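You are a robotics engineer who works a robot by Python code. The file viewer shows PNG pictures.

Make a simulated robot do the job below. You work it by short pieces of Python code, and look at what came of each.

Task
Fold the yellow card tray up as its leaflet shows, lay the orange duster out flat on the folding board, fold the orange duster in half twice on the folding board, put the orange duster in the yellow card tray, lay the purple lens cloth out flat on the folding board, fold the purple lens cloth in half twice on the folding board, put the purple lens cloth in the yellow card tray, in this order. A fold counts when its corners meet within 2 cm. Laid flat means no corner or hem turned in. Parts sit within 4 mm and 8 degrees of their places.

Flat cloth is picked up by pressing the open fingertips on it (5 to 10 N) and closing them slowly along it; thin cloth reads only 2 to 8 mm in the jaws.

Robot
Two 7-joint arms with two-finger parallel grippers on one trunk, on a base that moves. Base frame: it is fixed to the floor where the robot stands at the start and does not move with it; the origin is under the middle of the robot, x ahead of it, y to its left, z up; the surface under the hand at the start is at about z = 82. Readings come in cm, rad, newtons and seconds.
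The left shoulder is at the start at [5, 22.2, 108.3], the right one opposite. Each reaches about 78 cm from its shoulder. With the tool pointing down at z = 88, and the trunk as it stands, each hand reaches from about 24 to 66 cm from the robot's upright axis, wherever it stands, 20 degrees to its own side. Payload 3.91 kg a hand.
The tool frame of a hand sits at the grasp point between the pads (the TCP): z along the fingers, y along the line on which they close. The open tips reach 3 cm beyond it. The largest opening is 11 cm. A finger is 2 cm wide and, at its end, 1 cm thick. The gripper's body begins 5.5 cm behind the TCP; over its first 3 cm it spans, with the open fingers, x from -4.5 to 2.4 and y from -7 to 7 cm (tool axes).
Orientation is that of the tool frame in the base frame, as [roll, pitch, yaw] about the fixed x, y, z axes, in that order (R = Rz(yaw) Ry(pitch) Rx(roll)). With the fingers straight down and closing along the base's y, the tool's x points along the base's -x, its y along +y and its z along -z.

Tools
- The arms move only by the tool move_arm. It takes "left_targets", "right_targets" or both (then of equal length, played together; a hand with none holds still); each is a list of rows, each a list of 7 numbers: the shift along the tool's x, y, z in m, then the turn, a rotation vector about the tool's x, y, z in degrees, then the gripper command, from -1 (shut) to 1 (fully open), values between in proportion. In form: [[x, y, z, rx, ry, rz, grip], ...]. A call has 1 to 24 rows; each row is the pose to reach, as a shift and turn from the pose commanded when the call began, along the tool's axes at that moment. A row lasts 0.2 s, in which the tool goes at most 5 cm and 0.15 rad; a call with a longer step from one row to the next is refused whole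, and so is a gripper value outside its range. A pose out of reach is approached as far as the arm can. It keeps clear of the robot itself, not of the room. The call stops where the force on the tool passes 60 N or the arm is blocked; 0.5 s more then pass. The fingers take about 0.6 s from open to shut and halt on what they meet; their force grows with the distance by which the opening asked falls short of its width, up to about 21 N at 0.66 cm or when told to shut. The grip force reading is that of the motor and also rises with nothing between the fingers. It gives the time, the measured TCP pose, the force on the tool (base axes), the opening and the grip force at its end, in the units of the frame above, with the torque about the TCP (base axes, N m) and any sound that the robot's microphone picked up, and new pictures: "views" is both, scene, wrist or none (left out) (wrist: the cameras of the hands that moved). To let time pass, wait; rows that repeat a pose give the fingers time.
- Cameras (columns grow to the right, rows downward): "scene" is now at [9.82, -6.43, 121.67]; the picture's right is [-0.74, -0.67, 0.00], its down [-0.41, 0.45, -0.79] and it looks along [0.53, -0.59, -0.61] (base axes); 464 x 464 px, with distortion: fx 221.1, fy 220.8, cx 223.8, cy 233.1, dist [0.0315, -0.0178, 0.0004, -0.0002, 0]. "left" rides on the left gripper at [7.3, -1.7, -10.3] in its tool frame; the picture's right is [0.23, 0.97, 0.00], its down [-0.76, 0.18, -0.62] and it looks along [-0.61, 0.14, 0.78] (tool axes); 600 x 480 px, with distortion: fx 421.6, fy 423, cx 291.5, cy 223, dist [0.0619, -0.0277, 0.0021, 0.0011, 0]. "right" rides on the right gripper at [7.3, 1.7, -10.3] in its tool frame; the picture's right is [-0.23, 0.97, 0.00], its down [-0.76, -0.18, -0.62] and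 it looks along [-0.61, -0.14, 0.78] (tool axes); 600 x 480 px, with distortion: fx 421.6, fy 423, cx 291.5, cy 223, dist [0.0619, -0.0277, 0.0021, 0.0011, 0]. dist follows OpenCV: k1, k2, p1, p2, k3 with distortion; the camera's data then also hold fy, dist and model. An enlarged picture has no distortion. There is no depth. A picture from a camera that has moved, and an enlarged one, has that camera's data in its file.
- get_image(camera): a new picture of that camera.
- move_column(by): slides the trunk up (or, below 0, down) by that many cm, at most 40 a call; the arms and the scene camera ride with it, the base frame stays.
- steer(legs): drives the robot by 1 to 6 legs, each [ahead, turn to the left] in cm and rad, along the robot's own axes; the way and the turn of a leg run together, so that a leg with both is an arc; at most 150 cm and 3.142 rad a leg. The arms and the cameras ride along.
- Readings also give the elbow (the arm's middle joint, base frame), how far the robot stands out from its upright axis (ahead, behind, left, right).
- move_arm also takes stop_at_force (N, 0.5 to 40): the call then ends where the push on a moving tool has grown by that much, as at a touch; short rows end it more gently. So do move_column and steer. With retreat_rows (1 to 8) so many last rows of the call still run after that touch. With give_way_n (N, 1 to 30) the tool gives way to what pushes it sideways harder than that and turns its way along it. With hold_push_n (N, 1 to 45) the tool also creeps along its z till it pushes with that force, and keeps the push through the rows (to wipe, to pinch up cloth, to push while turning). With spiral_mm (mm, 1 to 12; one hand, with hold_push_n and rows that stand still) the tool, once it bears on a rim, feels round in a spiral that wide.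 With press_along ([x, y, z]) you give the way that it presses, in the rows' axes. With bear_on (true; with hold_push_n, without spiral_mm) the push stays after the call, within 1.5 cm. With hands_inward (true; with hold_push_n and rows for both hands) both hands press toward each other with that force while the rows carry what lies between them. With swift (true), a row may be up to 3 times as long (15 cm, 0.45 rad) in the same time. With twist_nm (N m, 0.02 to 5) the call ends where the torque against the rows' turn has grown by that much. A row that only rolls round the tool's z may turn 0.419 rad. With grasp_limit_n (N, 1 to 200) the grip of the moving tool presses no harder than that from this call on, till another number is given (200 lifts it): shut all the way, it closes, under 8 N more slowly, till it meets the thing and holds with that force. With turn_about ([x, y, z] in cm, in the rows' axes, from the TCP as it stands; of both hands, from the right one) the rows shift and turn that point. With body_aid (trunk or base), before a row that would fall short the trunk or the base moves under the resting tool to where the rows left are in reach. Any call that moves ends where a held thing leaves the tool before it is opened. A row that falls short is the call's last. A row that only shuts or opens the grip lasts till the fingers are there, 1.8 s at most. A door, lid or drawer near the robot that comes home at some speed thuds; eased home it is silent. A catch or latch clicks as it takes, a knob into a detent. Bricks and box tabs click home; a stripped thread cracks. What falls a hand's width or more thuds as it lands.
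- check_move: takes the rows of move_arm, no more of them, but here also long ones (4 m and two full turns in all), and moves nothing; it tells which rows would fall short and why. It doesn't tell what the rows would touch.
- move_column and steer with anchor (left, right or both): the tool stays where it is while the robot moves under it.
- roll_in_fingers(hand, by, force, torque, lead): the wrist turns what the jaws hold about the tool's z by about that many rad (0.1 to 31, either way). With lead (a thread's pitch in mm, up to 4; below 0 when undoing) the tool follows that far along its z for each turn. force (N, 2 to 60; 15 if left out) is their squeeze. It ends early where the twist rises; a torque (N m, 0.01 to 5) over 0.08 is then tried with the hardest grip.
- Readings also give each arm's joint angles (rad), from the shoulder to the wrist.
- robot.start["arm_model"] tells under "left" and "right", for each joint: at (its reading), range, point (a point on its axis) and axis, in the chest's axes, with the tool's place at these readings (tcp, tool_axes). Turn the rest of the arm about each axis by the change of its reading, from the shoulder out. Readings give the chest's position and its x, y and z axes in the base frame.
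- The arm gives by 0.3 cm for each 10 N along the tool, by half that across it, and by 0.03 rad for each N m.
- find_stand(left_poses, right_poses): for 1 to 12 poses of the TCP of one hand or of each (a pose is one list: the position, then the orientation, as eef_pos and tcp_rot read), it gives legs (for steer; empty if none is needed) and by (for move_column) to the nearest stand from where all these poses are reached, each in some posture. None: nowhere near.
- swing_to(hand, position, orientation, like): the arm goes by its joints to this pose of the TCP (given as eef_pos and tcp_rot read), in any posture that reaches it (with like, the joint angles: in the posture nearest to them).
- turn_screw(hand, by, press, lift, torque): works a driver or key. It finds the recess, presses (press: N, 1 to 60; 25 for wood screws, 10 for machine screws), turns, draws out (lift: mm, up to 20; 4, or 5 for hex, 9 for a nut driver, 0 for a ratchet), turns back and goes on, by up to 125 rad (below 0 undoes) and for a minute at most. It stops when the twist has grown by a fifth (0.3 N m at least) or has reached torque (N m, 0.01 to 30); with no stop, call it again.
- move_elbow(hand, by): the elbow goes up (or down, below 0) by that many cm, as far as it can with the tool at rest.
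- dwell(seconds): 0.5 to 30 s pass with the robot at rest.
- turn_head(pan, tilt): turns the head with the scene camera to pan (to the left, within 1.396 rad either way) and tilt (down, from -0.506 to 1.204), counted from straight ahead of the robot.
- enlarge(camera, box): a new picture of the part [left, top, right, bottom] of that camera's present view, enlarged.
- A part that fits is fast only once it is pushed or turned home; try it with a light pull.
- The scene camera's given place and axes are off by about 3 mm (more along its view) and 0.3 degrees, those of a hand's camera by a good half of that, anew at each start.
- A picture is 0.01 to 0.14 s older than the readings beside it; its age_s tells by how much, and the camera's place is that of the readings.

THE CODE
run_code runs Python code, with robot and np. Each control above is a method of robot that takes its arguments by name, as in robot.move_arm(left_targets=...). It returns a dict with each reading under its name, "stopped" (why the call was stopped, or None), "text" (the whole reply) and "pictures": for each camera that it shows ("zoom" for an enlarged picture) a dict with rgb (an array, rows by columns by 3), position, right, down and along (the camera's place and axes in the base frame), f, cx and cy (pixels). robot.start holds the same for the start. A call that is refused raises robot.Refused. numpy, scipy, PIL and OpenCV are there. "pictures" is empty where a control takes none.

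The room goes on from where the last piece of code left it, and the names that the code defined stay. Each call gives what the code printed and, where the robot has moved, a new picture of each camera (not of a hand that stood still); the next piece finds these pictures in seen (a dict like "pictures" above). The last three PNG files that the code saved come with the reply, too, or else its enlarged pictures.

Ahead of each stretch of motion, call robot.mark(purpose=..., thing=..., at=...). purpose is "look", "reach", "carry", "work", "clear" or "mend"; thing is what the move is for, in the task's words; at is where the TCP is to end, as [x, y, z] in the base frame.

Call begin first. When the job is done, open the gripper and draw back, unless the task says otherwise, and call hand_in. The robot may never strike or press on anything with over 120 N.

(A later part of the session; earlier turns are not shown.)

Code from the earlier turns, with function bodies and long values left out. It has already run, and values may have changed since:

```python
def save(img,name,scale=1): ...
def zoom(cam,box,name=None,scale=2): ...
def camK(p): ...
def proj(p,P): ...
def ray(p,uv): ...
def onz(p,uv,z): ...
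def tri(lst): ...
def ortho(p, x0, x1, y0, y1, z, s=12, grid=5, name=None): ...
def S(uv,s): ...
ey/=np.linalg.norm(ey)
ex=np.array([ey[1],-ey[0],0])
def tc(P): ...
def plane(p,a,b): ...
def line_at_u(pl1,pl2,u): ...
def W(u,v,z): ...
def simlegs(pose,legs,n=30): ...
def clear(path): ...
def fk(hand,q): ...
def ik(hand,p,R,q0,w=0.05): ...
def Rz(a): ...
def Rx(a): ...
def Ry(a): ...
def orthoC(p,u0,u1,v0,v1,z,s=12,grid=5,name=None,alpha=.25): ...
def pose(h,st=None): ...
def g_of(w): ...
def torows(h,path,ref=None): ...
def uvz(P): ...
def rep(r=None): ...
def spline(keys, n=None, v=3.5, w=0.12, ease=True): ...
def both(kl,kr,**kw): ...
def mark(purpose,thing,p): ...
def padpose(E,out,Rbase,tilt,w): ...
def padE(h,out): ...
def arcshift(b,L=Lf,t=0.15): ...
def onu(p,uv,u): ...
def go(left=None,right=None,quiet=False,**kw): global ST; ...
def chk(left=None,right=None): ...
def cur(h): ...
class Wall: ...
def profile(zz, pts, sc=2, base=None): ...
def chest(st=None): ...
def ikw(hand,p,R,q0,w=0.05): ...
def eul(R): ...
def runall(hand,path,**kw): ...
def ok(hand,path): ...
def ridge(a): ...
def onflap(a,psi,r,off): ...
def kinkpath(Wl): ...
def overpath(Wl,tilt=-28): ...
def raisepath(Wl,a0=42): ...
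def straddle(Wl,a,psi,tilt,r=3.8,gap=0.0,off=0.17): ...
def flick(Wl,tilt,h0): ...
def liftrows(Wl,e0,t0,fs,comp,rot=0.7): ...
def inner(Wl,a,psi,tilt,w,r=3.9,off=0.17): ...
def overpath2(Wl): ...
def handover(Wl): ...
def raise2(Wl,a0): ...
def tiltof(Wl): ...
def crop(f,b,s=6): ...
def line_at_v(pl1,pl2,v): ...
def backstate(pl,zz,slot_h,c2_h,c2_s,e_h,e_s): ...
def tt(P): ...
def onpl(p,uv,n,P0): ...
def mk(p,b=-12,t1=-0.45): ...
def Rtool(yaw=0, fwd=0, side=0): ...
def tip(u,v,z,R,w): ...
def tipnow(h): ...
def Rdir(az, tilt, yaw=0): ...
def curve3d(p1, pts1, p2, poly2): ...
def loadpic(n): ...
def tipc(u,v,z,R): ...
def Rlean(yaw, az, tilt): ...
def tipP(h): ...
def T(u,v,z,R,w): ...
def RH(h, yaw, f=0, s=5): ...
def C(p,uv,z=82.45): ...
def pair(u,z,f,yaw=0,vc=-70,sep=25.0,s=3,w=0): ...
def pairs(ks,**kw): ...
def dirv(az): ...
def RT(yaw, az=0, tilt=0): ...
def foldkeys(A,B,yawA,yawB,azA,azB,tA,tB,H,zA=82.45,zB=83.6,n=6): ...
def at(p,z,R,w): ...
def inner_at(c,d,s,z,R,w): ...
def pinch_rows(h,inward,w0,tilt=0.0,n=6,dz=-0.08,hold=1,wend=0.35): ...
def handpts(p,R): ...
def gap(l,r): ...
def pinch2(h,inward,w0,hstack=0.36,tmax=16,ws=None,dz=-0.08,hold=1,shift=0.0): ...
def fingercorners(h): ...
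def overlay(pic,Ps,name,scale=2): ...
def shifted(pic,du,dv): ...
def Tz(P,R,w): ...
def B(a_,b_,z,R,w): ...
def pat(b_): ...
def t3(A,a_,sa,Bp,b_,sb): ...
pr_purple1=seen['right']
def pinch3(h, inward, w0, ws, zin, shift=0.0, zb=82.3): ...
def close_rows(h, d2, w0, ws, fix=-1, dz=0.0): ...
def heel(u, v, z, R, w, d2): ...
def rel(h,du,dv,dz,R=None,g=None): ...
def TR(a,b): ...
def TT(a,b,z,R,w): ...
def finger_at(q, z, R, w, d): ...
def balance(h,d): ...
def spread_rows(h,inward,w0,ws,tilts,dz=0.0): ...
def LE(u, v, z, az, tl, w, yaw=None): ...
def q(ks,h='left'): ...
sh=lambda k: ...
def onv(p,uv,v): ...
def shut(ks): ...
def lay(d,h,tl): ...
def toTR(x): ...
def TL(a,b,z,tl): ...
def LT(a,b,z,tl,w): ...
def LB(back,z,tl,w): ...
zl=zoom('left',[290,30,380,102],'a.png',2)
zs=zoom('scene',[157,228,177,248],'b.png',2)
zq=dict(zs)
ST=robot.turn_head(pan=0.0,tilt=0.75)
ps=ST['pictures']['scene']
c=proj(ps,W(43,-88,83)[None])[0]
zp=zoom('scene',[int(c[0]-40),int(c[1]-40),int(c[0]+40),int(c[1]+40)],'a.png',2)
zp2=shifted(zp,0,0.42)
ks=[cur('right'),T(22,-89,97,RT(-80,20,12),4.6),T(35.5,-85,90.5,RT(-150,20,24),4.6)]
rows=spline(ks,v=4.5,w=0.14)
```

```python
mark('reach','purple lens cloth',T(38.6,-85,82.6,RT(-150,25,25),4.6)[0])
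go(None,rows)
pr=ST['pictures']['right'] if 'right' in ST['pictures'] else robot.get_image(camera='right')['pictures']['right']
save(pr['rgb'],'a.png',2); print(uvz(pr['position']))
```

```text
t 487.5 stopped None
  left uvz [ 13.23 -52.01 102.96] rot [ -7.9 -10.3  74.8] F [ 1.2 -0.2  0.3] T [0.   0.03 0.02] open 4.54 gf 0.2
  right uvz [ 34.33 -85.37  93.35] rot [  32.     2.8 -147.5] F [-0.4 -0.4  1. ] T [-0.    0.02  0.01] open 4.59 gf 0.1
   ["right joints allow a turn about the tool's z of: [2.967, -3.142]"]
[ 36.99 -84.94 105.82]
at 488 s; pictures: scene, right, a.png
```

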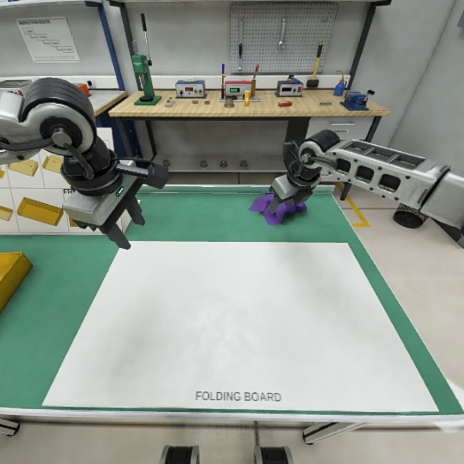

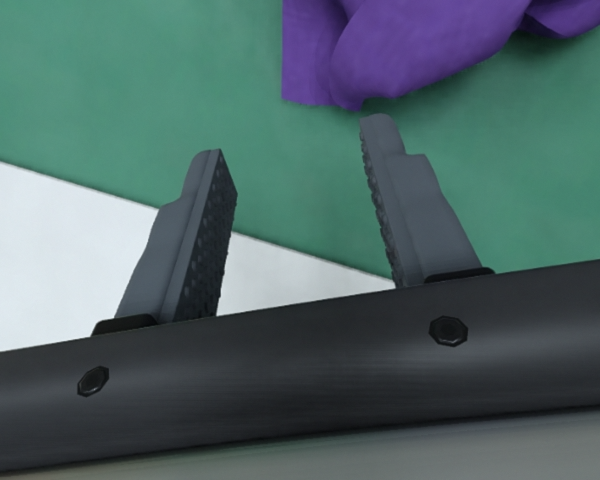

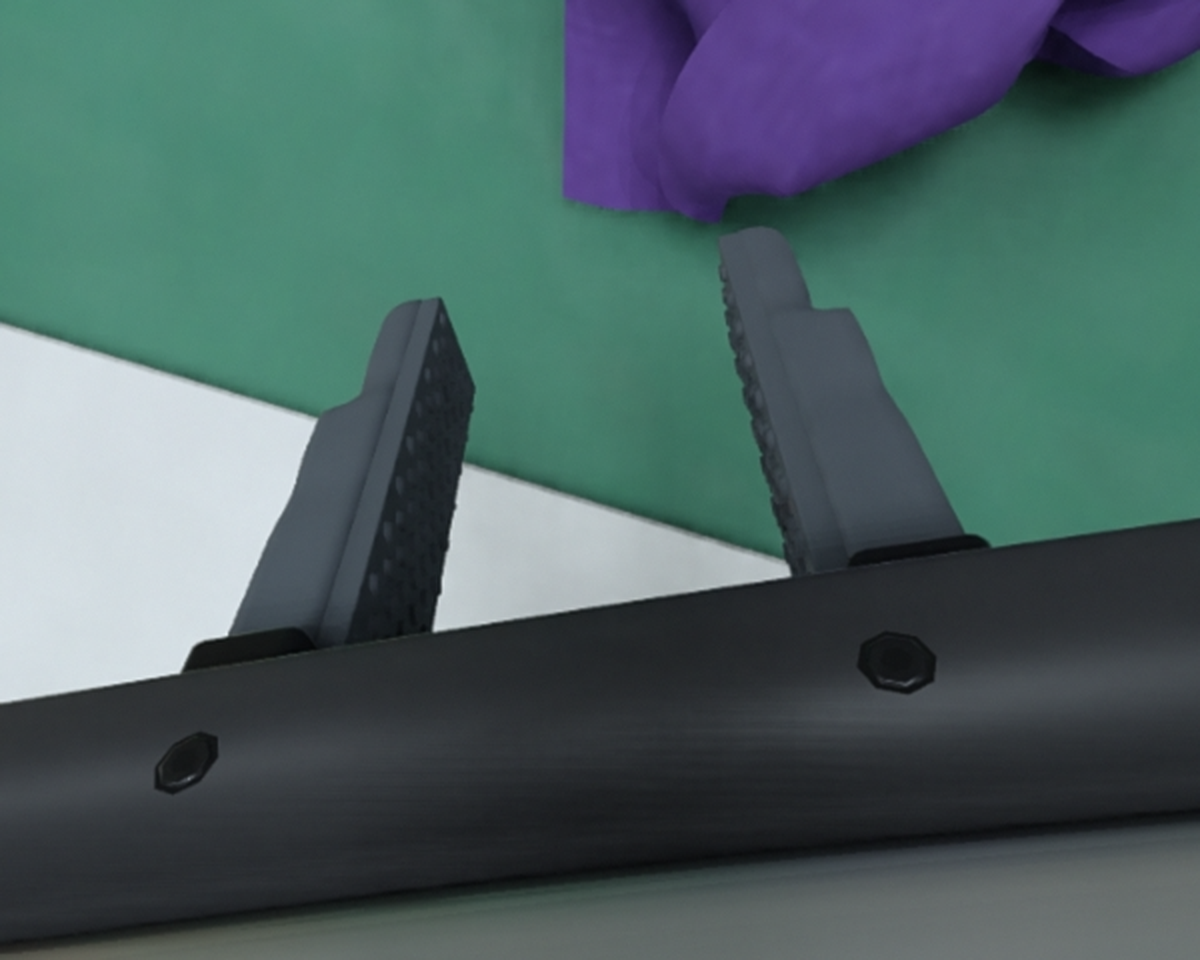

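```python
zr=zoom('right',[260,0,420,128],'a.png',2)
print('B',t3(pr,(563,197),2,zp2,(363,613),2),t3(pr,(563,197),2,pr_purple1,(1083,144),2))
print('kink',t3(pr,(718,220),2,zp2,(510,578),2),t3(pr,(718,220),2,pr_purple1,(1005,227),2))
print('left hem',[C(pr,(566/2,0),z).round(1).tolist() for z in (82.2,83,84)])
print('fold edge',[C(pr,(662/2,130/2),z).round(1).tolist() for z in (83,84,85,86,87)])
print('fold edge s',[C(zp2,(440/2,450/2),z).round(1).tolist() for z in (83,84,85,86,87)])
```

```text
B (array([ 37.27, -83.75,  82.27]), 0.07) (array([ 37.27, -83.61,  82.76]), 0.09)
kink (array([ 37.87, -87.8 ,  83.03]), 0.07) (array([ 37.84, -87.53,  83.61]), 0.13)
left hem [[41.8, -82.4, 82.2], [41.7, -82.5, 83.0], [41.4, -82.6, 84.0]]
fold edge [[39.5, -85.7, 83.0], [39.4, -85.6, 84.0], [39.3, -85.6, 85.0], [39.2, -85.6, 86.0], [39.1, -85.5, 87.0]]
fold edge s [[43.7, -86.9, 83.0], [42.4, -86.5, 84.0], [41.1, -86.2, 85.0], [39.8, -85.8, 86.0], [38.4, -85.4, 87.0]]
at 488 s; pictures: a.png
```

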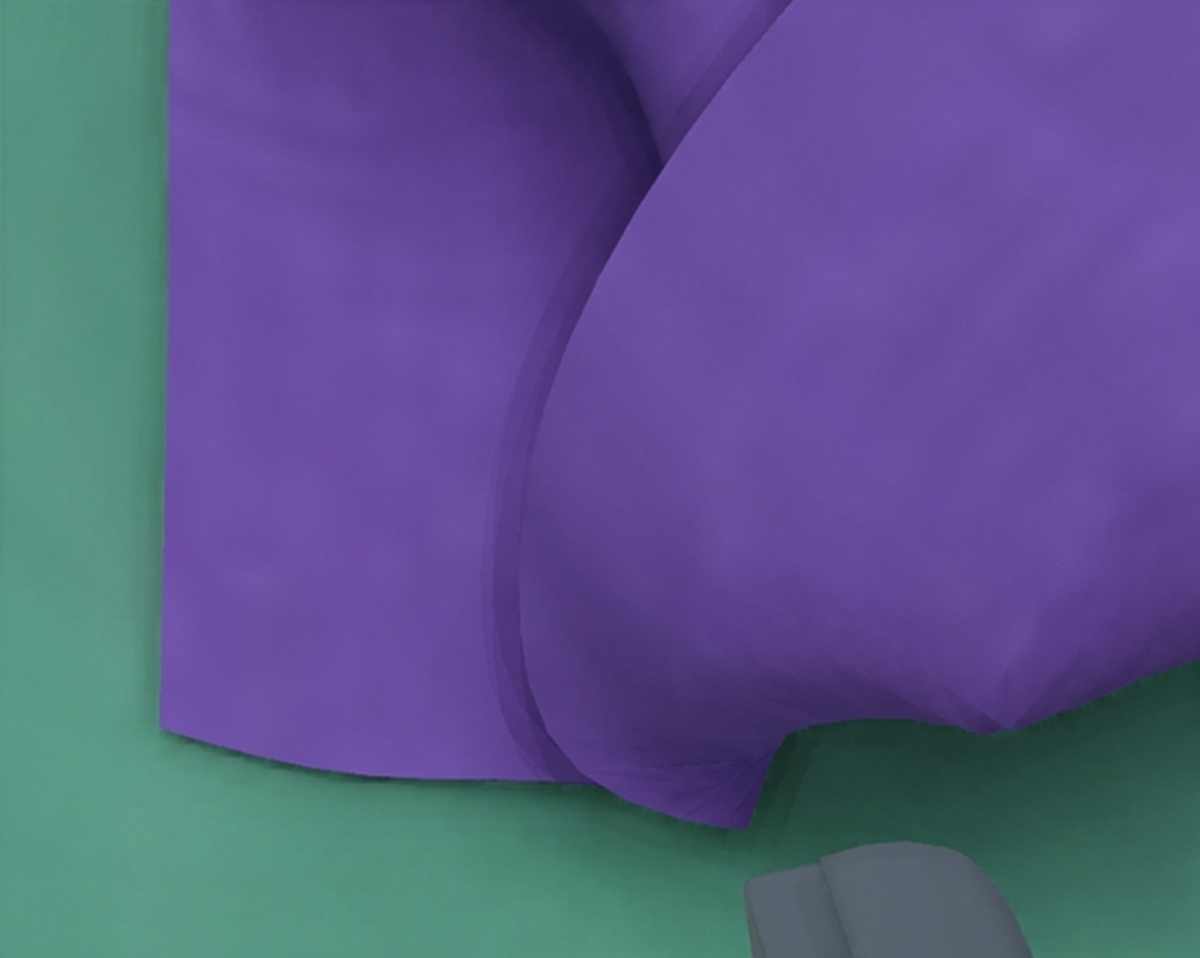

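```python
B=np.array([37.27,-83.75]); azh=16.; dh=dirv(azh); din=dirv(azh-90); w0=4.2
for tl in (14,16,18,20,22):
    R=RT(azh-180,azh,tl)
    c=B+dh*1.35+din*(2.5-w0/2)
    print(tl,q([at(c-dh*2,87,R,w0),at(c,82.3,R,w0),at(c+din*1.8,82.3,R,0)],'right'))
```

```text
14 right hand would fall short: row 2, 3 (row 2: the arm is stretched; short by 0.8 cm and 0.0 rad; the last pose is in reach with the trunk moved by -5.
16 OK
18 OK
20 OK
22 OK
at 488 s; pictures: scene
```

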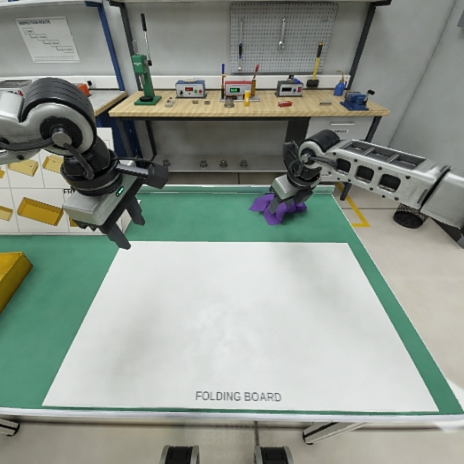

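```python
w0=3.8; lean=dh*18+din*1.8
Rb=RT(azh-180,np.degrees(np.arctan2(lean[1],lean[0])),np.linalg.norm(lean))
def cB(al,s): return B+dh*al+din*(s-w0/2)
ks=[cur('right'),at(cB(0.0,1.0),86.0,Rb,w0),at(cB(0.9,1.3),83.6,Rb,w0),at(cB(1.2,2.3),82.95,Rb,w0),at(cB(1.25,2.5),82.65,Rb,w0)]
print(q(ks[1:],'right'))
go(None,spline(ks,v=1.3),quiet=True)
dr=list(pose('right')[1].T@np.array([0,0,-1.]))
go(None,[cur('right')]*3,hold_push_n=6,press_along=dr)
print(tipnow('right'),balance('right',din))
zr=zoom('right',[150,0,450,240],'a.png',2)
zs=zoom('scene',[245,185,305,245],'b.png',2)
```

```text
OK
t 490.8 stopped None
  left uvz [ 13.18 -52.   103.  ] rot [ -8.1 -10.3  74.7] F [-0.  -0.4 -0.4] T [0.01 0.01 0.03] open 4.54 gf 0.0
  right uvz [ 37.61 -84.17  85.23] rot [  26.4    1.2 -161.9] F [-1.3 -1.7  7. ] T [-0.15  0.02 -0.05] open 3.78 gf 0.4
   ["right joints allow a turn about the tool's z of: [2.793, -3.142]"]
[ 38.53 -84.    82.38] (1.4, -0.06)
at 491 s; pictures: scene, right, a.png, b.png
```

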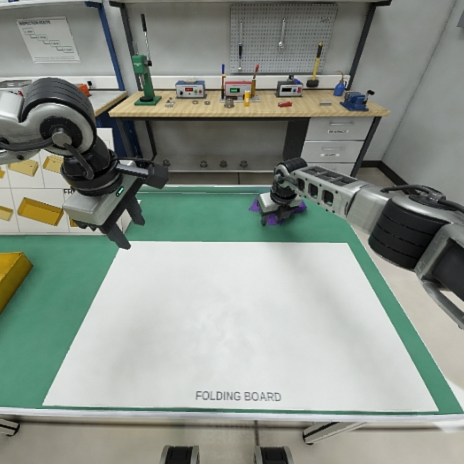

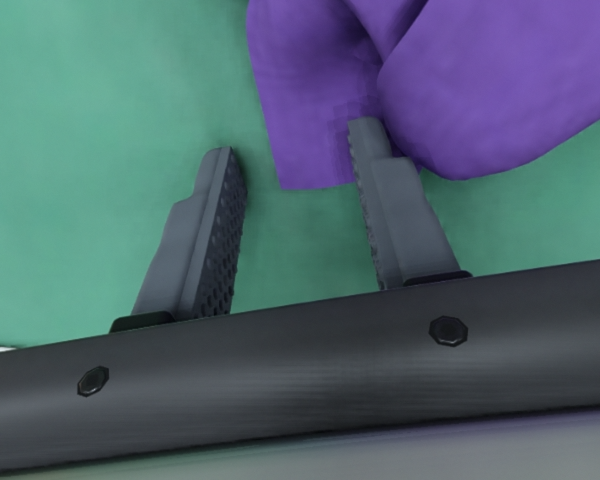

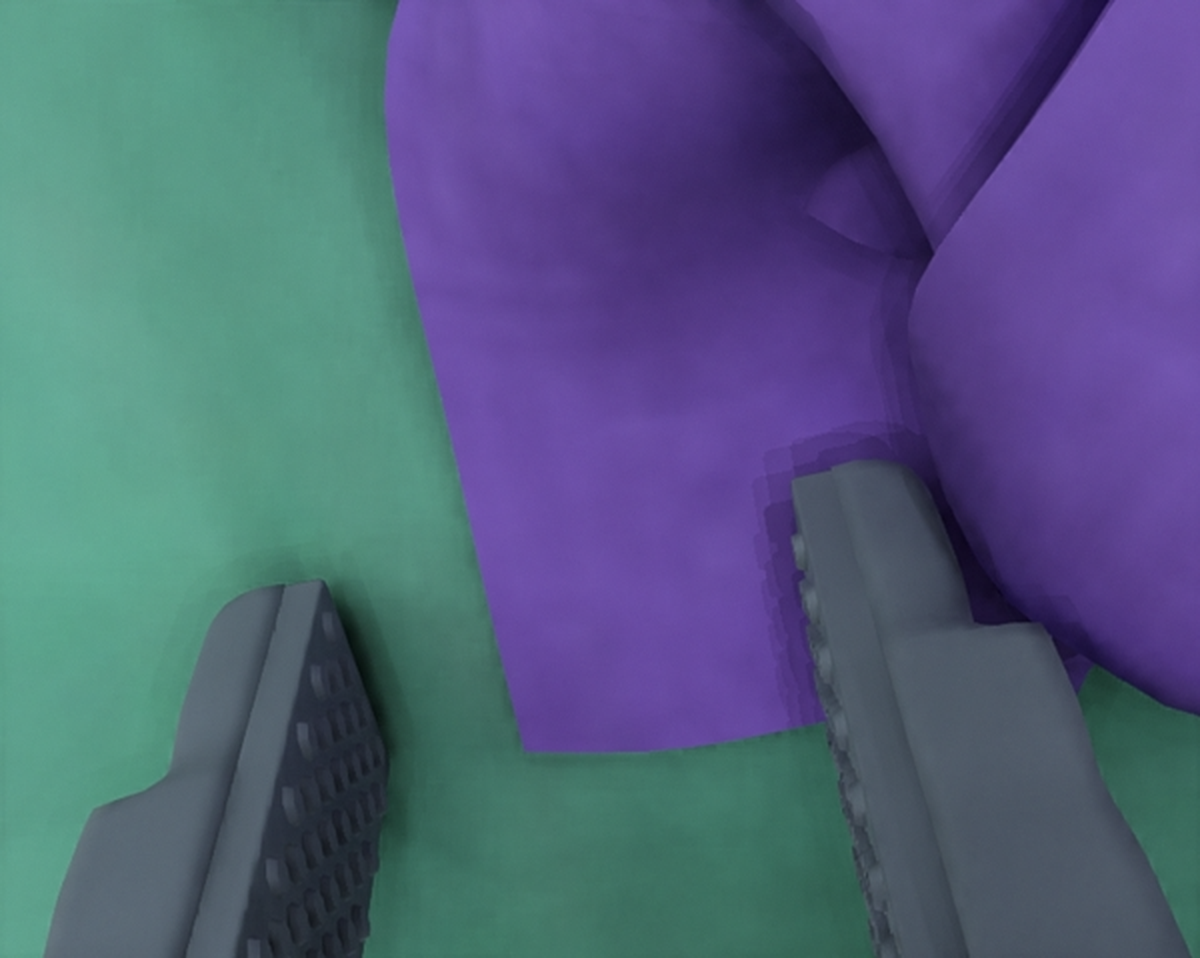

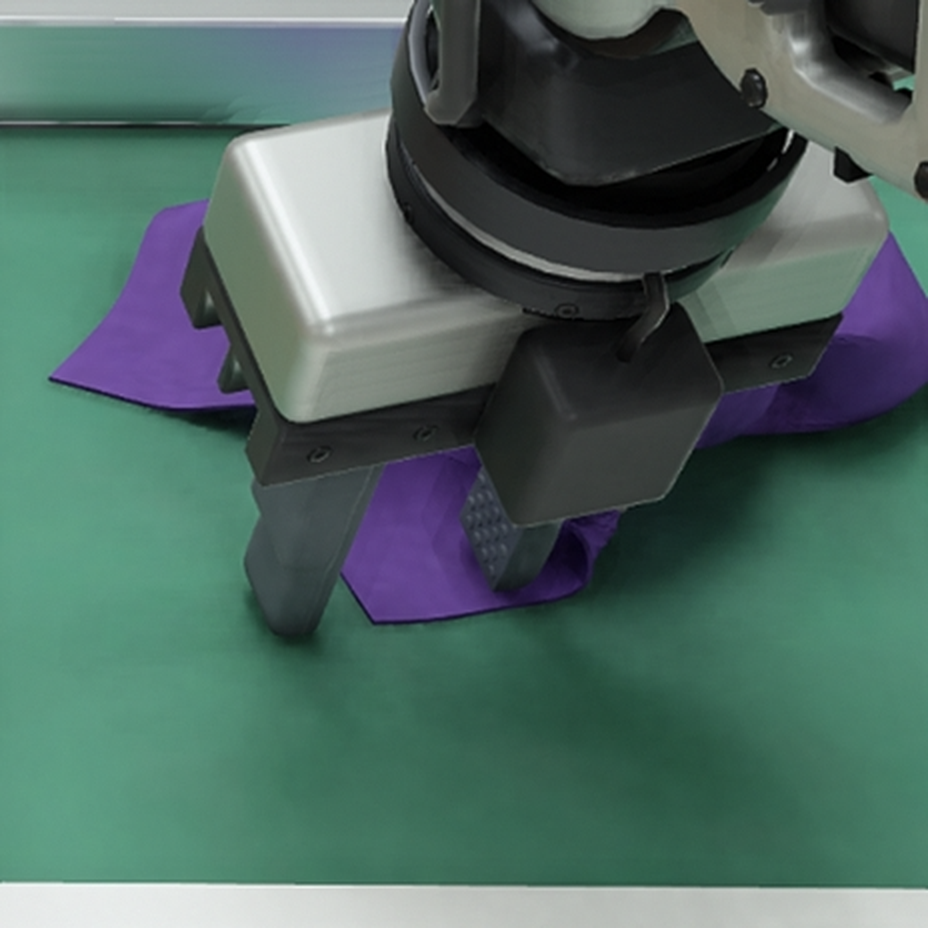

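```python
rows=pinch_rows('right',din,3.78,tilt=1.8,n=7,dz=0.0,hold=1,wend=0.3)
go(None,rows,grasp_limit_n=200)
print(tipnow('right'),balance('right',din))
zr=zoom('right',[150,0,450,240],'a.png',2)
zs=zoom('scene',[245,185,305,245],'b.png',2)
```

```text
t 493.0 stopped None
  left uvz [ 13.19 -52.   102.98] rot [ -8.1 -10.3  74.7] F [ 0.3 -0.1 -0.3] T [-0.    0.01  0.02] open 4.54 gf 0.1
  right uvz [ 38.21 -85.58  85.3 ] rot [  26.5   -1.7 -161.7] F [0.7 0.1 5.7] T [-0.04 -0.01 -0.01] open 0.18 gf 19.0
   ["right joints allow a turn about the tool's z of: [2.967, -2.967]"]
[ 39.16 -85.51  82.45] (0.63, -0.4)
at 493 s; pictures: scene, right, a.png, b.png
```

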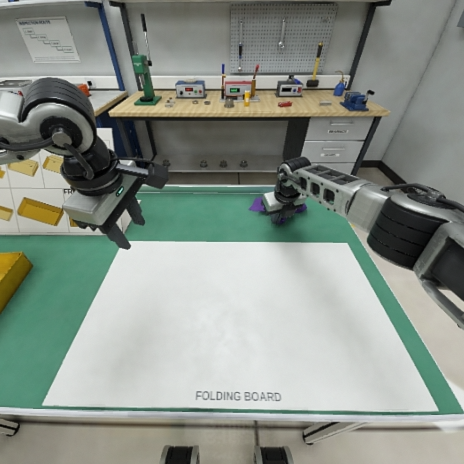

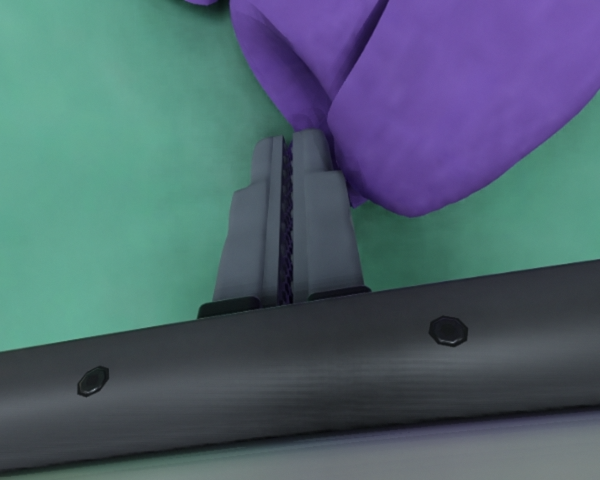

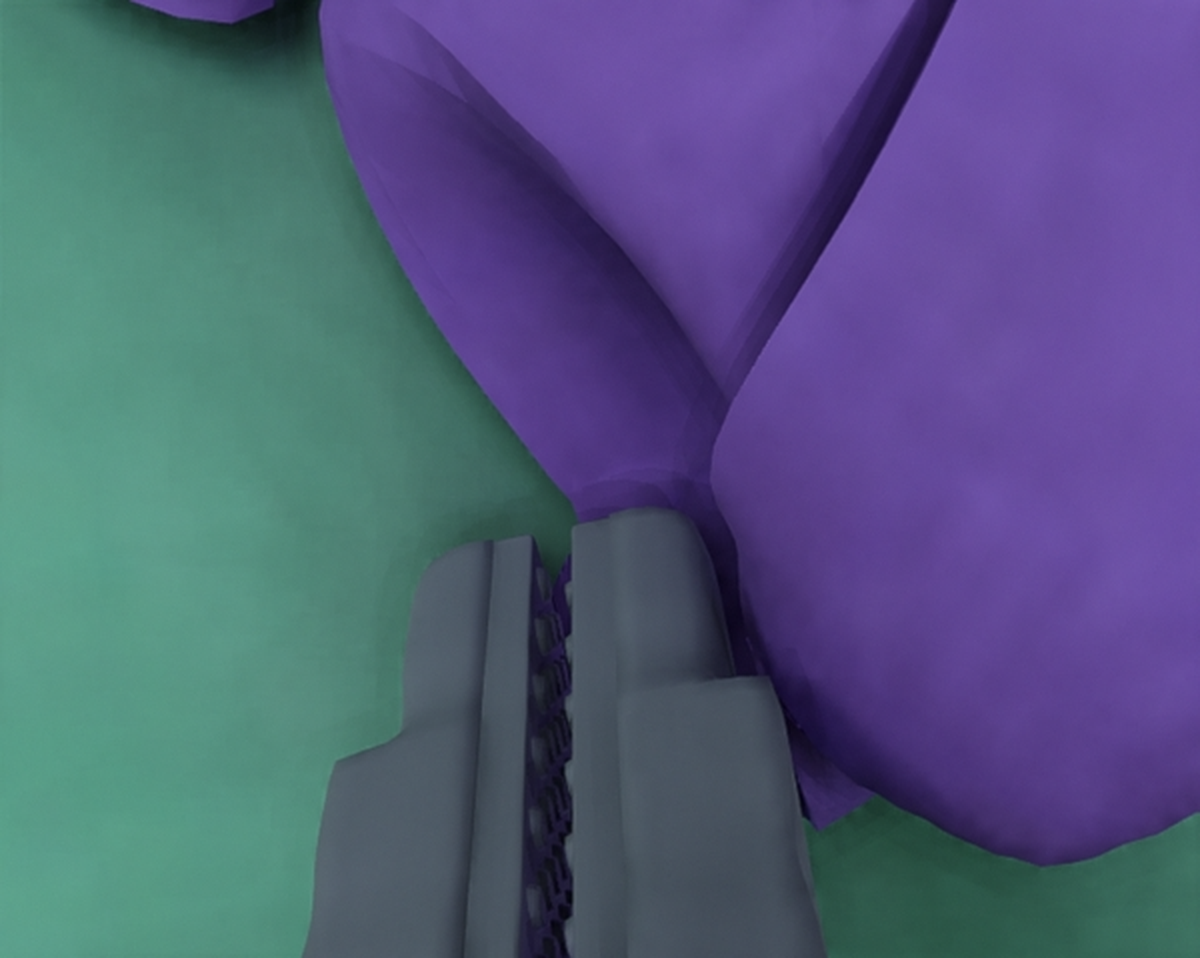

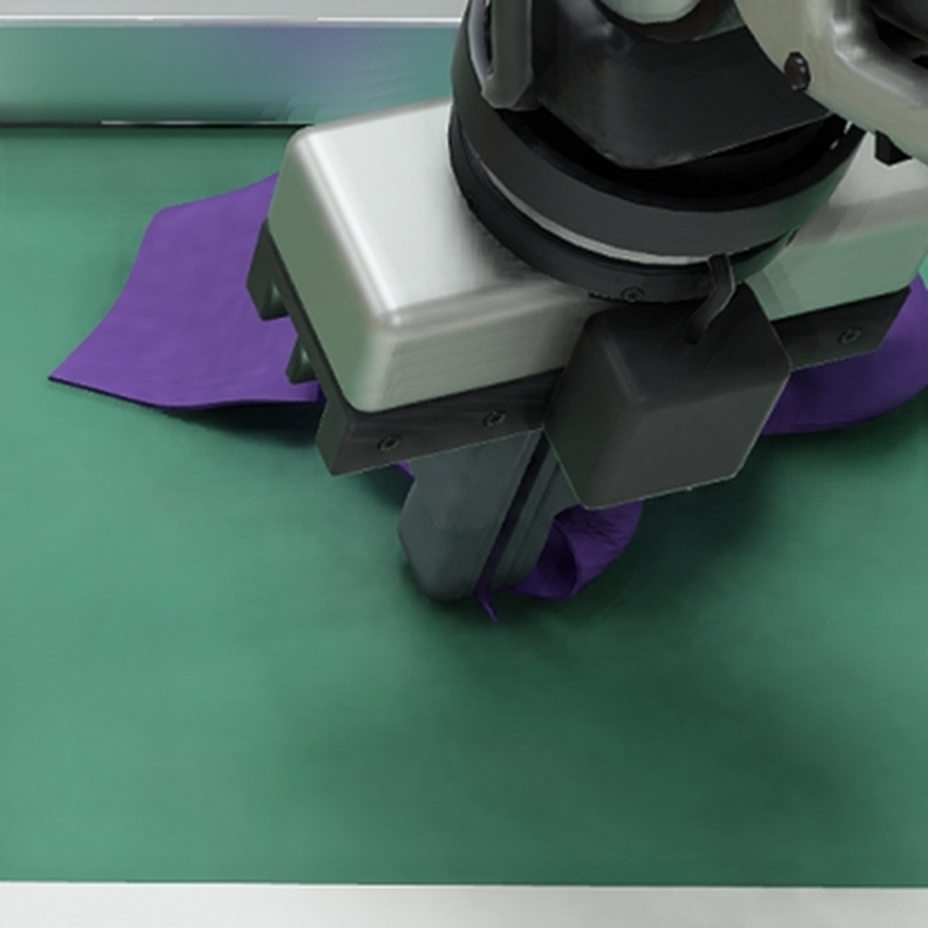

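```python
ks=shut([cur('right'),T(37.5,-85.6,85,Rb,0),T(32,-87,87,RT(-160,16,14),0),T(26,-89,87.5,RT(-155,20,10),0)])
mark('carry','purple lens cloth',ks[-1][0])
go(None,spline(ks,v=2.0))
zs=zoom('scene',[235,175,335,275],'b.png',2)
```

```text
t 495.4 stopped None
  left uvz [ 13.23 -52.01 102.97] rot [ -7.9 -10.3  74.8] F [-0.5  0.1 -0.1] T [0.02 0.01 0.03] open 4.54 gf 0.1
  right uvz [ 25.56 -89.15  90.23] rot [  13.3    1.6 -154.9] F [ 0.3 -0.  -0.4] T [ 0.01 -0.02 -0.03] open 0.18 gf 18.2
   ["right joints allow a turn about the tool's z of: [2.618, -3.316]"]
at 496 s; pictures: scene, right, b.png
```

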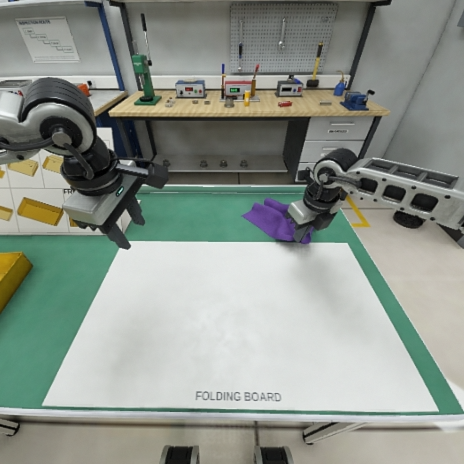

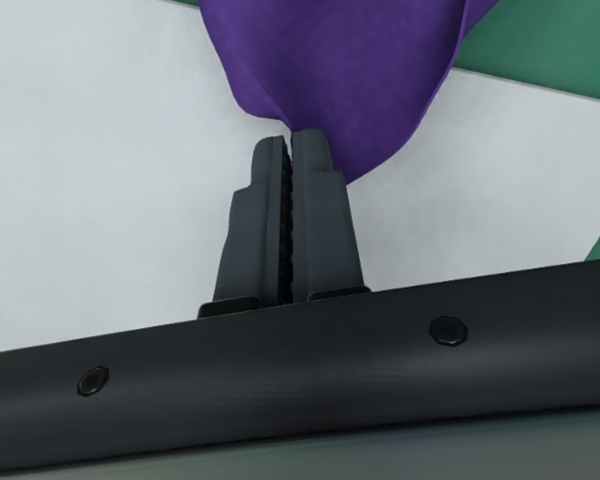

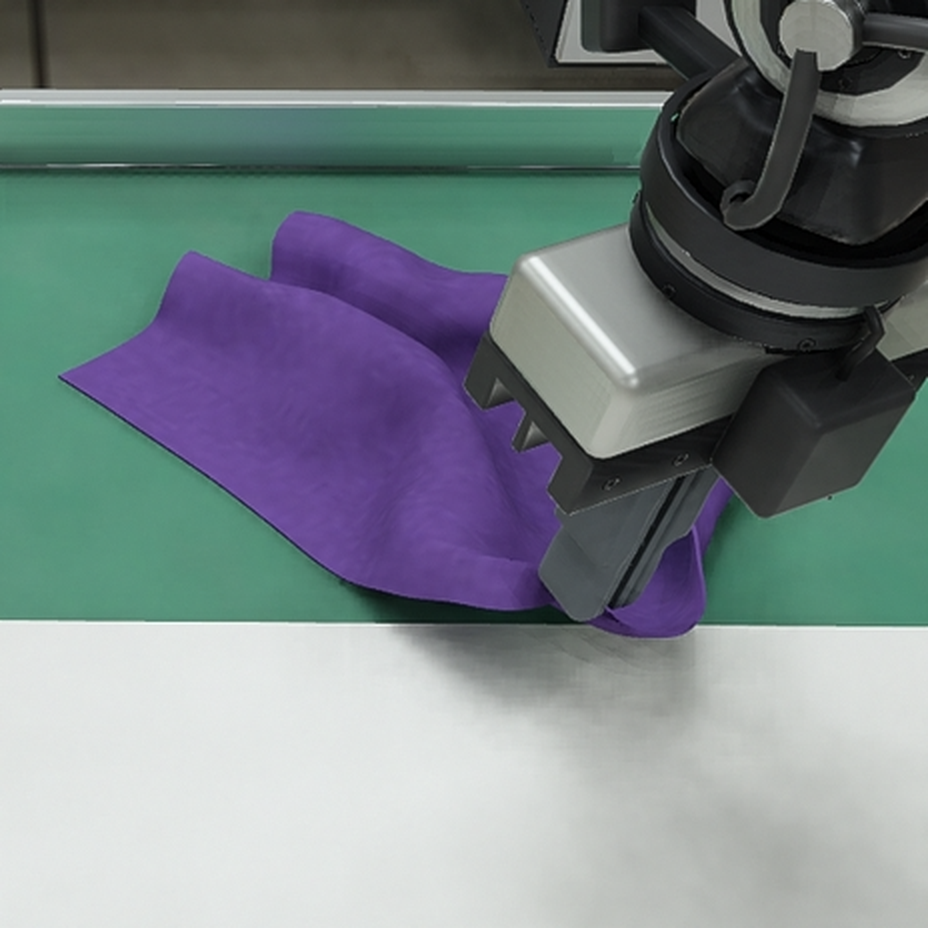

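```python
zs2=shifted(zs,0,0.42)
A=C(zs2,(58/2,378/2),82.1)[:2]; h1=C(zs2,(240/2,502/2),82.1)[:2]; s1=C(zs2,(152/2,323/2),82.15)[:2]
print(A,h1,s1)
azAB=np.degrees(np.arctan2(*(h1-A)[::-1])); azS=np.degrees(np.arctan2(*(s1-A)[::-1])); print(azAB,azS,'hem',np.linalg.norm(np.r_[A,82.1]-tipnow('right')))
for azl,tl in [(-35,40),(-35,44),(-35,48),(-28,40),(-28,44)]:
    R=RT(azl+180,azl,tl); c=A+dirv(azS)*2.0+dirv(azl-90)*3.1
    ks=[T(25,-63,97,RT(115,azl,tl*0.6),4.4),at(c-dirv(azl)*4,88,R,4.4),at(c,82.7,R,4.4)]
    print(azl,tl,q(ks),round(gap(ks[-1],cur('right')),1),round(gap(ks[1],cur('right')),1))
```

```text
[ 42.21 -75.05] [ 35.46 -80.89] [ 45.48 -78.76]
-139.1341259230209 -48.60699568825666 hem 21.973732045330852
-35 40 left hand would fall short: row 3 (row 3: the arm is stretched; short by 3.2 cm and 0.0 rad; no clear posture reaches the last pose from here; it does 4.2 3.3
-35 44 left hand would fall short: row 3 (row 3: the arm is stretched; short by 2.1 cm and 0.0 rad; the last pose is in reach with the trunk moved by -10.0 c 4.7 4.0
-35 48 left hand would fall short: row 3 (row 3: the arm is stretched; short by 1.4 cm and 0.0 rad; the last pose is in reach with the trunk moved by -5.0 cm 4.7 4.6
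-28 40 left hand would fall short: row 3 (row 3: the arm is stretched; short by 3.3 cm and 0.0 rad; no clear posture reaches the last pose from here; it does 3.1 1.9
-28 44 left hand would fall short: row 3 (row 3: the arm is stretched; short by 2.2 cm and 0.0 rad; the last pose is in reach with the trunk moved by -10.0 c 3.4 2.6
at 496 s; pictures: scene
```

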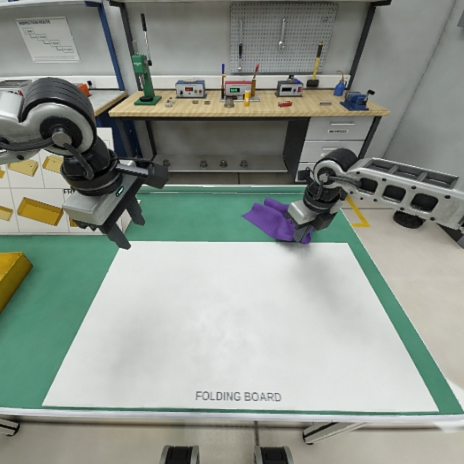

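```python
kr=shut([cur('right'),T(19,-88.3,87.5,RT(-152,20,10),0),T(12,-87.5,87.0,RT(-150,20,10),0)])
kl=[cur('left'),T(20,-62,97,RT(120,-25,16),4.2),T(27,-72,92,RT(150,-28,24),4.2)]
L1,R1=both(kl,kr,v=2.2)
gs=[round(float(gap(l,r)),1) for l,r in zip(L1,R1)]; print(gs)
r=chk(L1,R1)
if min(gs)>2.5 and 'every row' in r['text']:
    mark('carry','purple lens cloth',kr[-1][0])
    go(L1,R1)
    zs=zoom('scene',[230,190,330,290],'b.png',2)
```

```text
[22.9, 21.8, 20.8, 19.8, 18.7, 17.0, 15.1, 13.7, 11.9, 10.1, 8.9, 8.5, 7.5, 6.1, 5.6, 5.3, 5.1]
every row is in reach
t 499.6 stopped None
  left uvz [ 25.93 -71.32  94.82] rot [-31.4   7.7 147.5] F [-0.1 -0.2  0.6] T [-0.03  0.02 -0.01] open 4.16 gf 0.1
  right uvz [ 11.59 -87.54  89.69] rot [  13.1    1.4 -149.8] F [ 0.6  0.  -0.4] T [0.02 0.01 0.04] open 0.18 gf 19.1
   ["left joints allow a turn about the tool's z of: [3.665, -2.793]", "right joints allow a turn about the tool's z of: [2.443, -3.665]"]
at 500 s; pictures: scene, right, left, b.png
```

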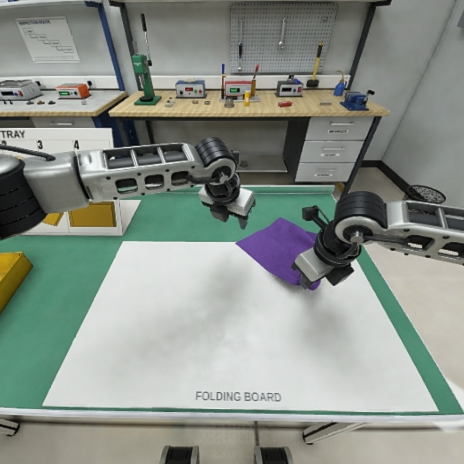

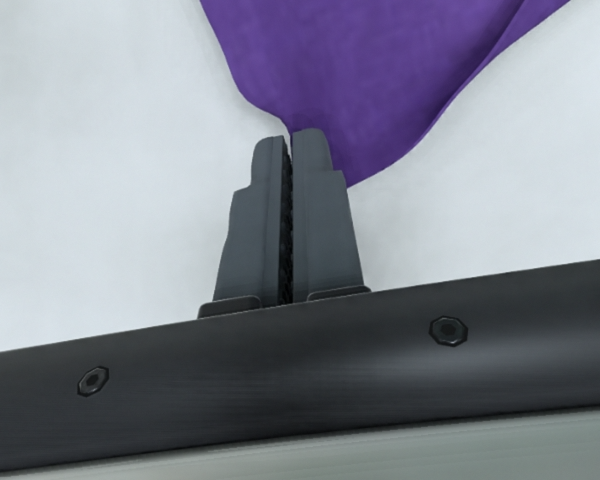

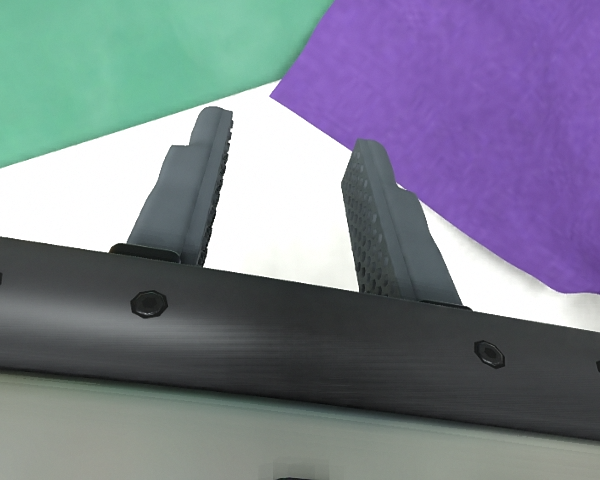

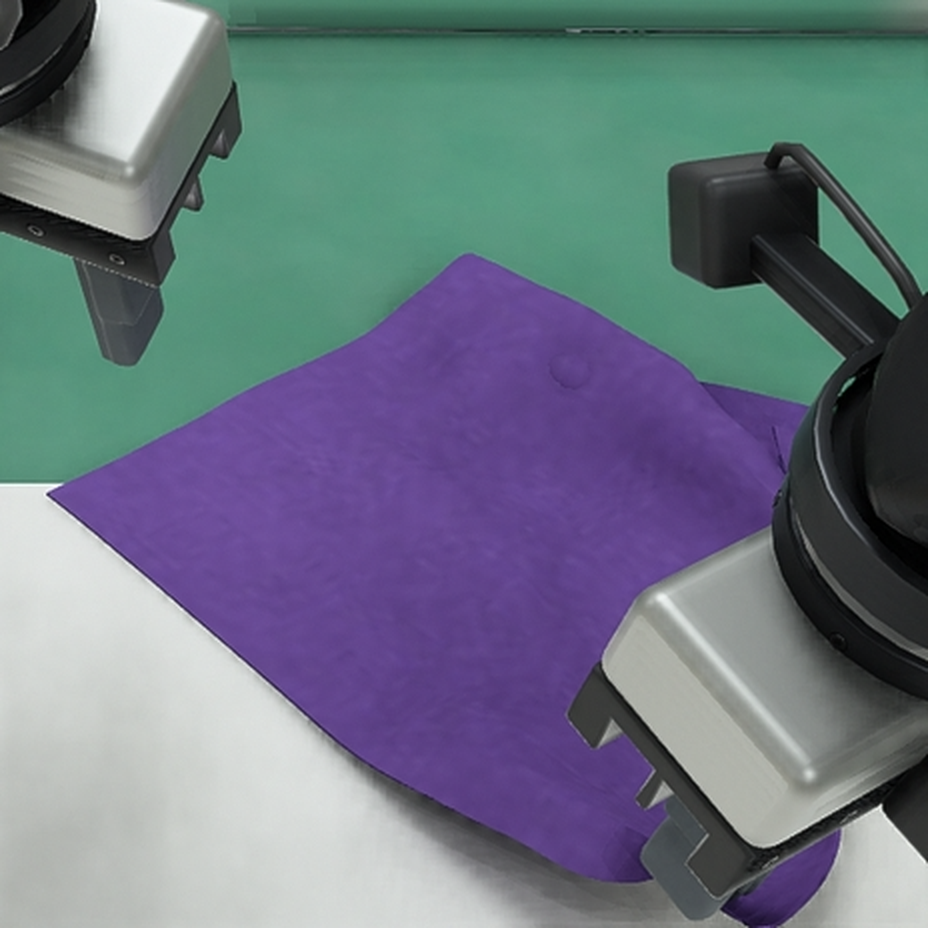

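```python
zs2=shifted(zs,0,0.42); pl=seen['left']
A=t3(pl,(269,96),1,zs2,(47,494),2); h1=C(zs2,(250/2,660/2),82.4)[:2]; print(A,h1)
A=A[0][:2]; azAB=np.degrees(np.arctan2(*(h1-A)[::-1])); print(azAB,np.linalg.norm(np.r_[A,82.4]-tipnow('right')))
Ap=A+np.array([-4.8,-0.3])
kr=shut([cur('right'),T(7,-87.3,86.3,RT(-140,40,14),0)])
cA=Ap+dirv(azAB)*1.3+dirv(azAB+90)*0.6
kl=[cur('left'),T(25.5,-71.5,91,RT(100,0,12),3.8),at(cA,88,RT(azAB+180,azAB,8),3.8)]
L1,R1=both(kl,kr,v=2.5,w=0.14)
gs=[round(float(gap(l,r)),1) for l,r in zip(L1,R1)]; print(gs, gap(at(cA,82.5,RT(azAB+180,azAB,8),3.8),kr[-1]))
print(q(L1[1::2]+[L1[-1],at(cA,82.4,RT(azAB+180,azAB,8),3.8),at(cA+dirv(azAB+90)*2,82.4,RT(azAB+180,azAB,8),0)]))
```

```text
(array([ 28.99, -72.37,  82.39]), 0.15) [ 22.2  -78.23]
-139.20469450787138 23.016824281381645
[5.3, 5.4, 5.6, 5.7, 5.7, 5.7, 5.7, 5.9, 5.7, 5.3, 5.1, 5.0, 5.0, 5.1, 5.4, 5.7, 6.0, 6.3, 6.7] 7.176844902349698
OK
at 500 s; pictures: scene
```

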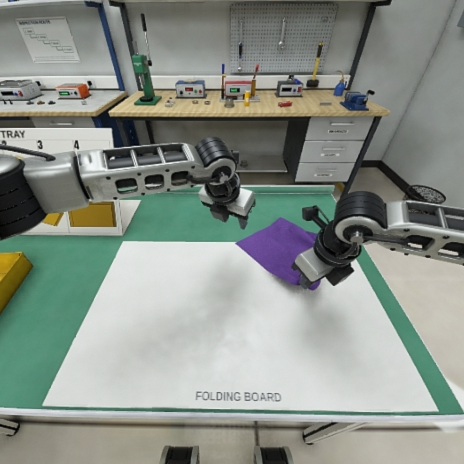

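```python
mark('reach','purple lens cloth',at(cA,82.4,RT(azAB+180,azAB,8),3.8)[0])
go(L1,R1)
zs=zoom('scene',[215,200,335,320],'b.png',2)
```

```text
t 504.4 stopped None
  left uvz [ 23.86 -73.72  90.93] rot [-3.2  7.4 40.9] F [ 0.  -0.5 -0.3] T [ 0.02  0.   -0.02] open 3.84 gf 0.0
  right uvz [  6.52 -87.52  89.09] rot [  16.5    5.9 -139.4] F [ 1.3 -0.5  0.5] T [ 0.02  0.01 -0.01] open 0.17 gf 18.6
   ["left joints allow a turn about the tool's z of: [1.396, -4.538]", "right joints allow a turn about the tool's z of: [2.443, -3.665]"]
at 504 s; pictures: scene, right, left, b.png
```

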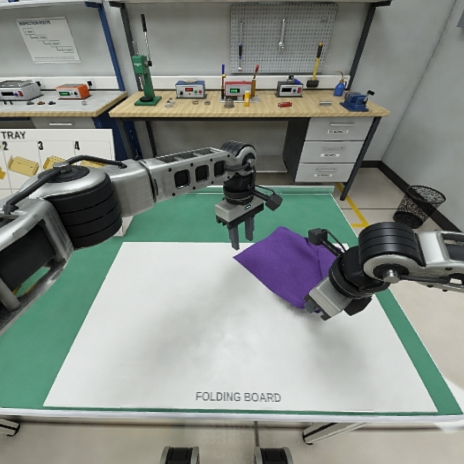

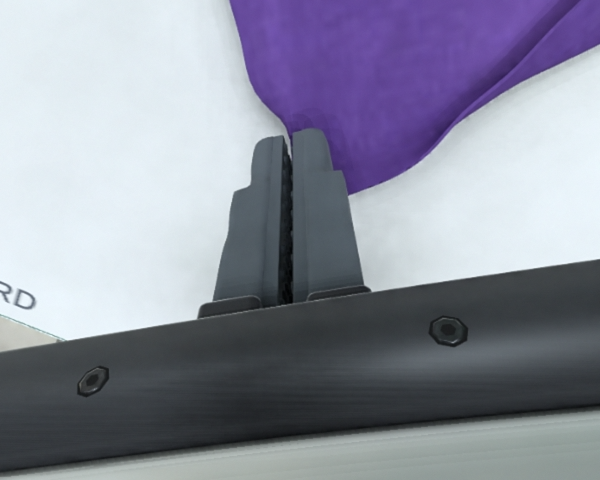

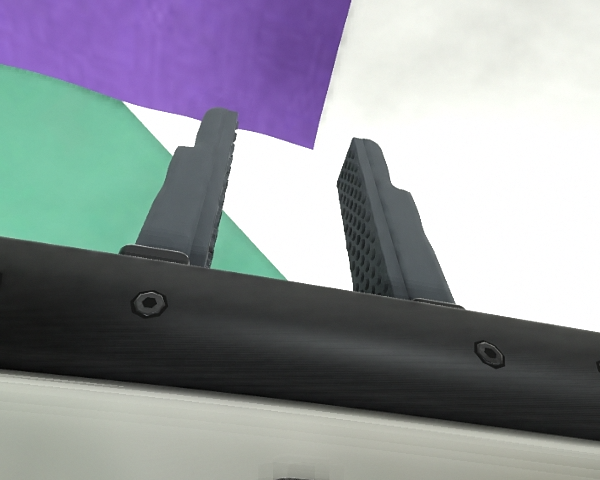

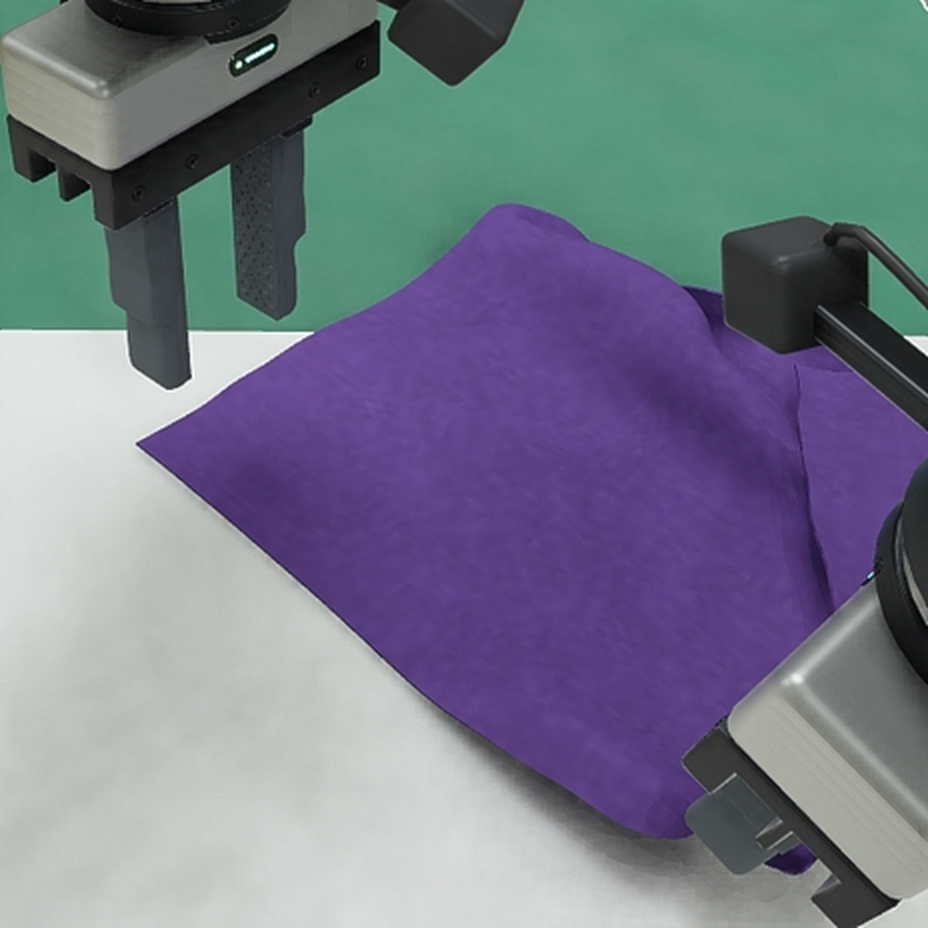

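```python
pl=seen['left']; zs2=shifted(zs,0,0.42)
a3=t3(pl,(313,149),1,zs2,(136,443),2); A=a3[0][:2]; h1=C(pl,(350,0),82.45)[:2]; s1=C(pl,(240,127),82.45)[:2]
azAB=np.degrees(np.arctan2(*(h1-A)[::-1])); print(a3,azAB,np.degrees(np.arctan2(*(s1-A)[::-1])))
dh=dirv(azAB); din=dirv(azAB+90); w0=3.8
lean=dh*7+din*1.8; Ra=RT(azAB+180,np.degrees(np.arctan2(lean[1],lean[0])),np.linalg.norm(lean))
cA=A+dh*1.2+din*(2.6-w0/2)
go(spline([cur('left'),at(cA,84.6,Ra,w0),at(cA,82.75,Ra,w0)],v=1.8),None,quiet=True)
go([cur('left')]*3,None,hold_push_n=6,press_along=list(pose('left')[1].T@np.array([0,0,-1.])),quiet=True)
print(tipnow('left'),balance('left',din),ST['left_wrist_force'])
go(pinch_rows('left',din,3.8,tilt=1.8,n=7,dz=0.0,hold=1,wend=0.3),None,grasp_limit_n=200)
zl=zoom('left',[150,0,450,240],'a.png',2)
zs=zoom('scene',[215,230,275,290],'b.png',2)
```

```text
(array([ 23.77, -71.64,  82.5 ]), 0.06) -138.1108406534908 -52.81955916465006
[ 23.3 -72.9  82.5] (-1.79, 0.36) [-0.9, -0.2, 7.8]
t 508.4 stopped None
  left uvz [ 24.62 -73.99  85.52] rot [-6.   5.1 41.9] F [-1.   1.5  8.5] T [ 0.01 -0.05 -0.01] open 0.19 gf 16.9
  right uvz [  6.45 -87.54  89.15] rot [  16.6    6.  -139.4] F [1.2 0.2 0.4] T [ 0.02  0.   -0.01] open 0.17 gf 18.9
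   ["left joints allow a turn about the tool's z of: [1.396, -4.538]"]
at 508 s; pictures: scene, left, a.png, b.png
```

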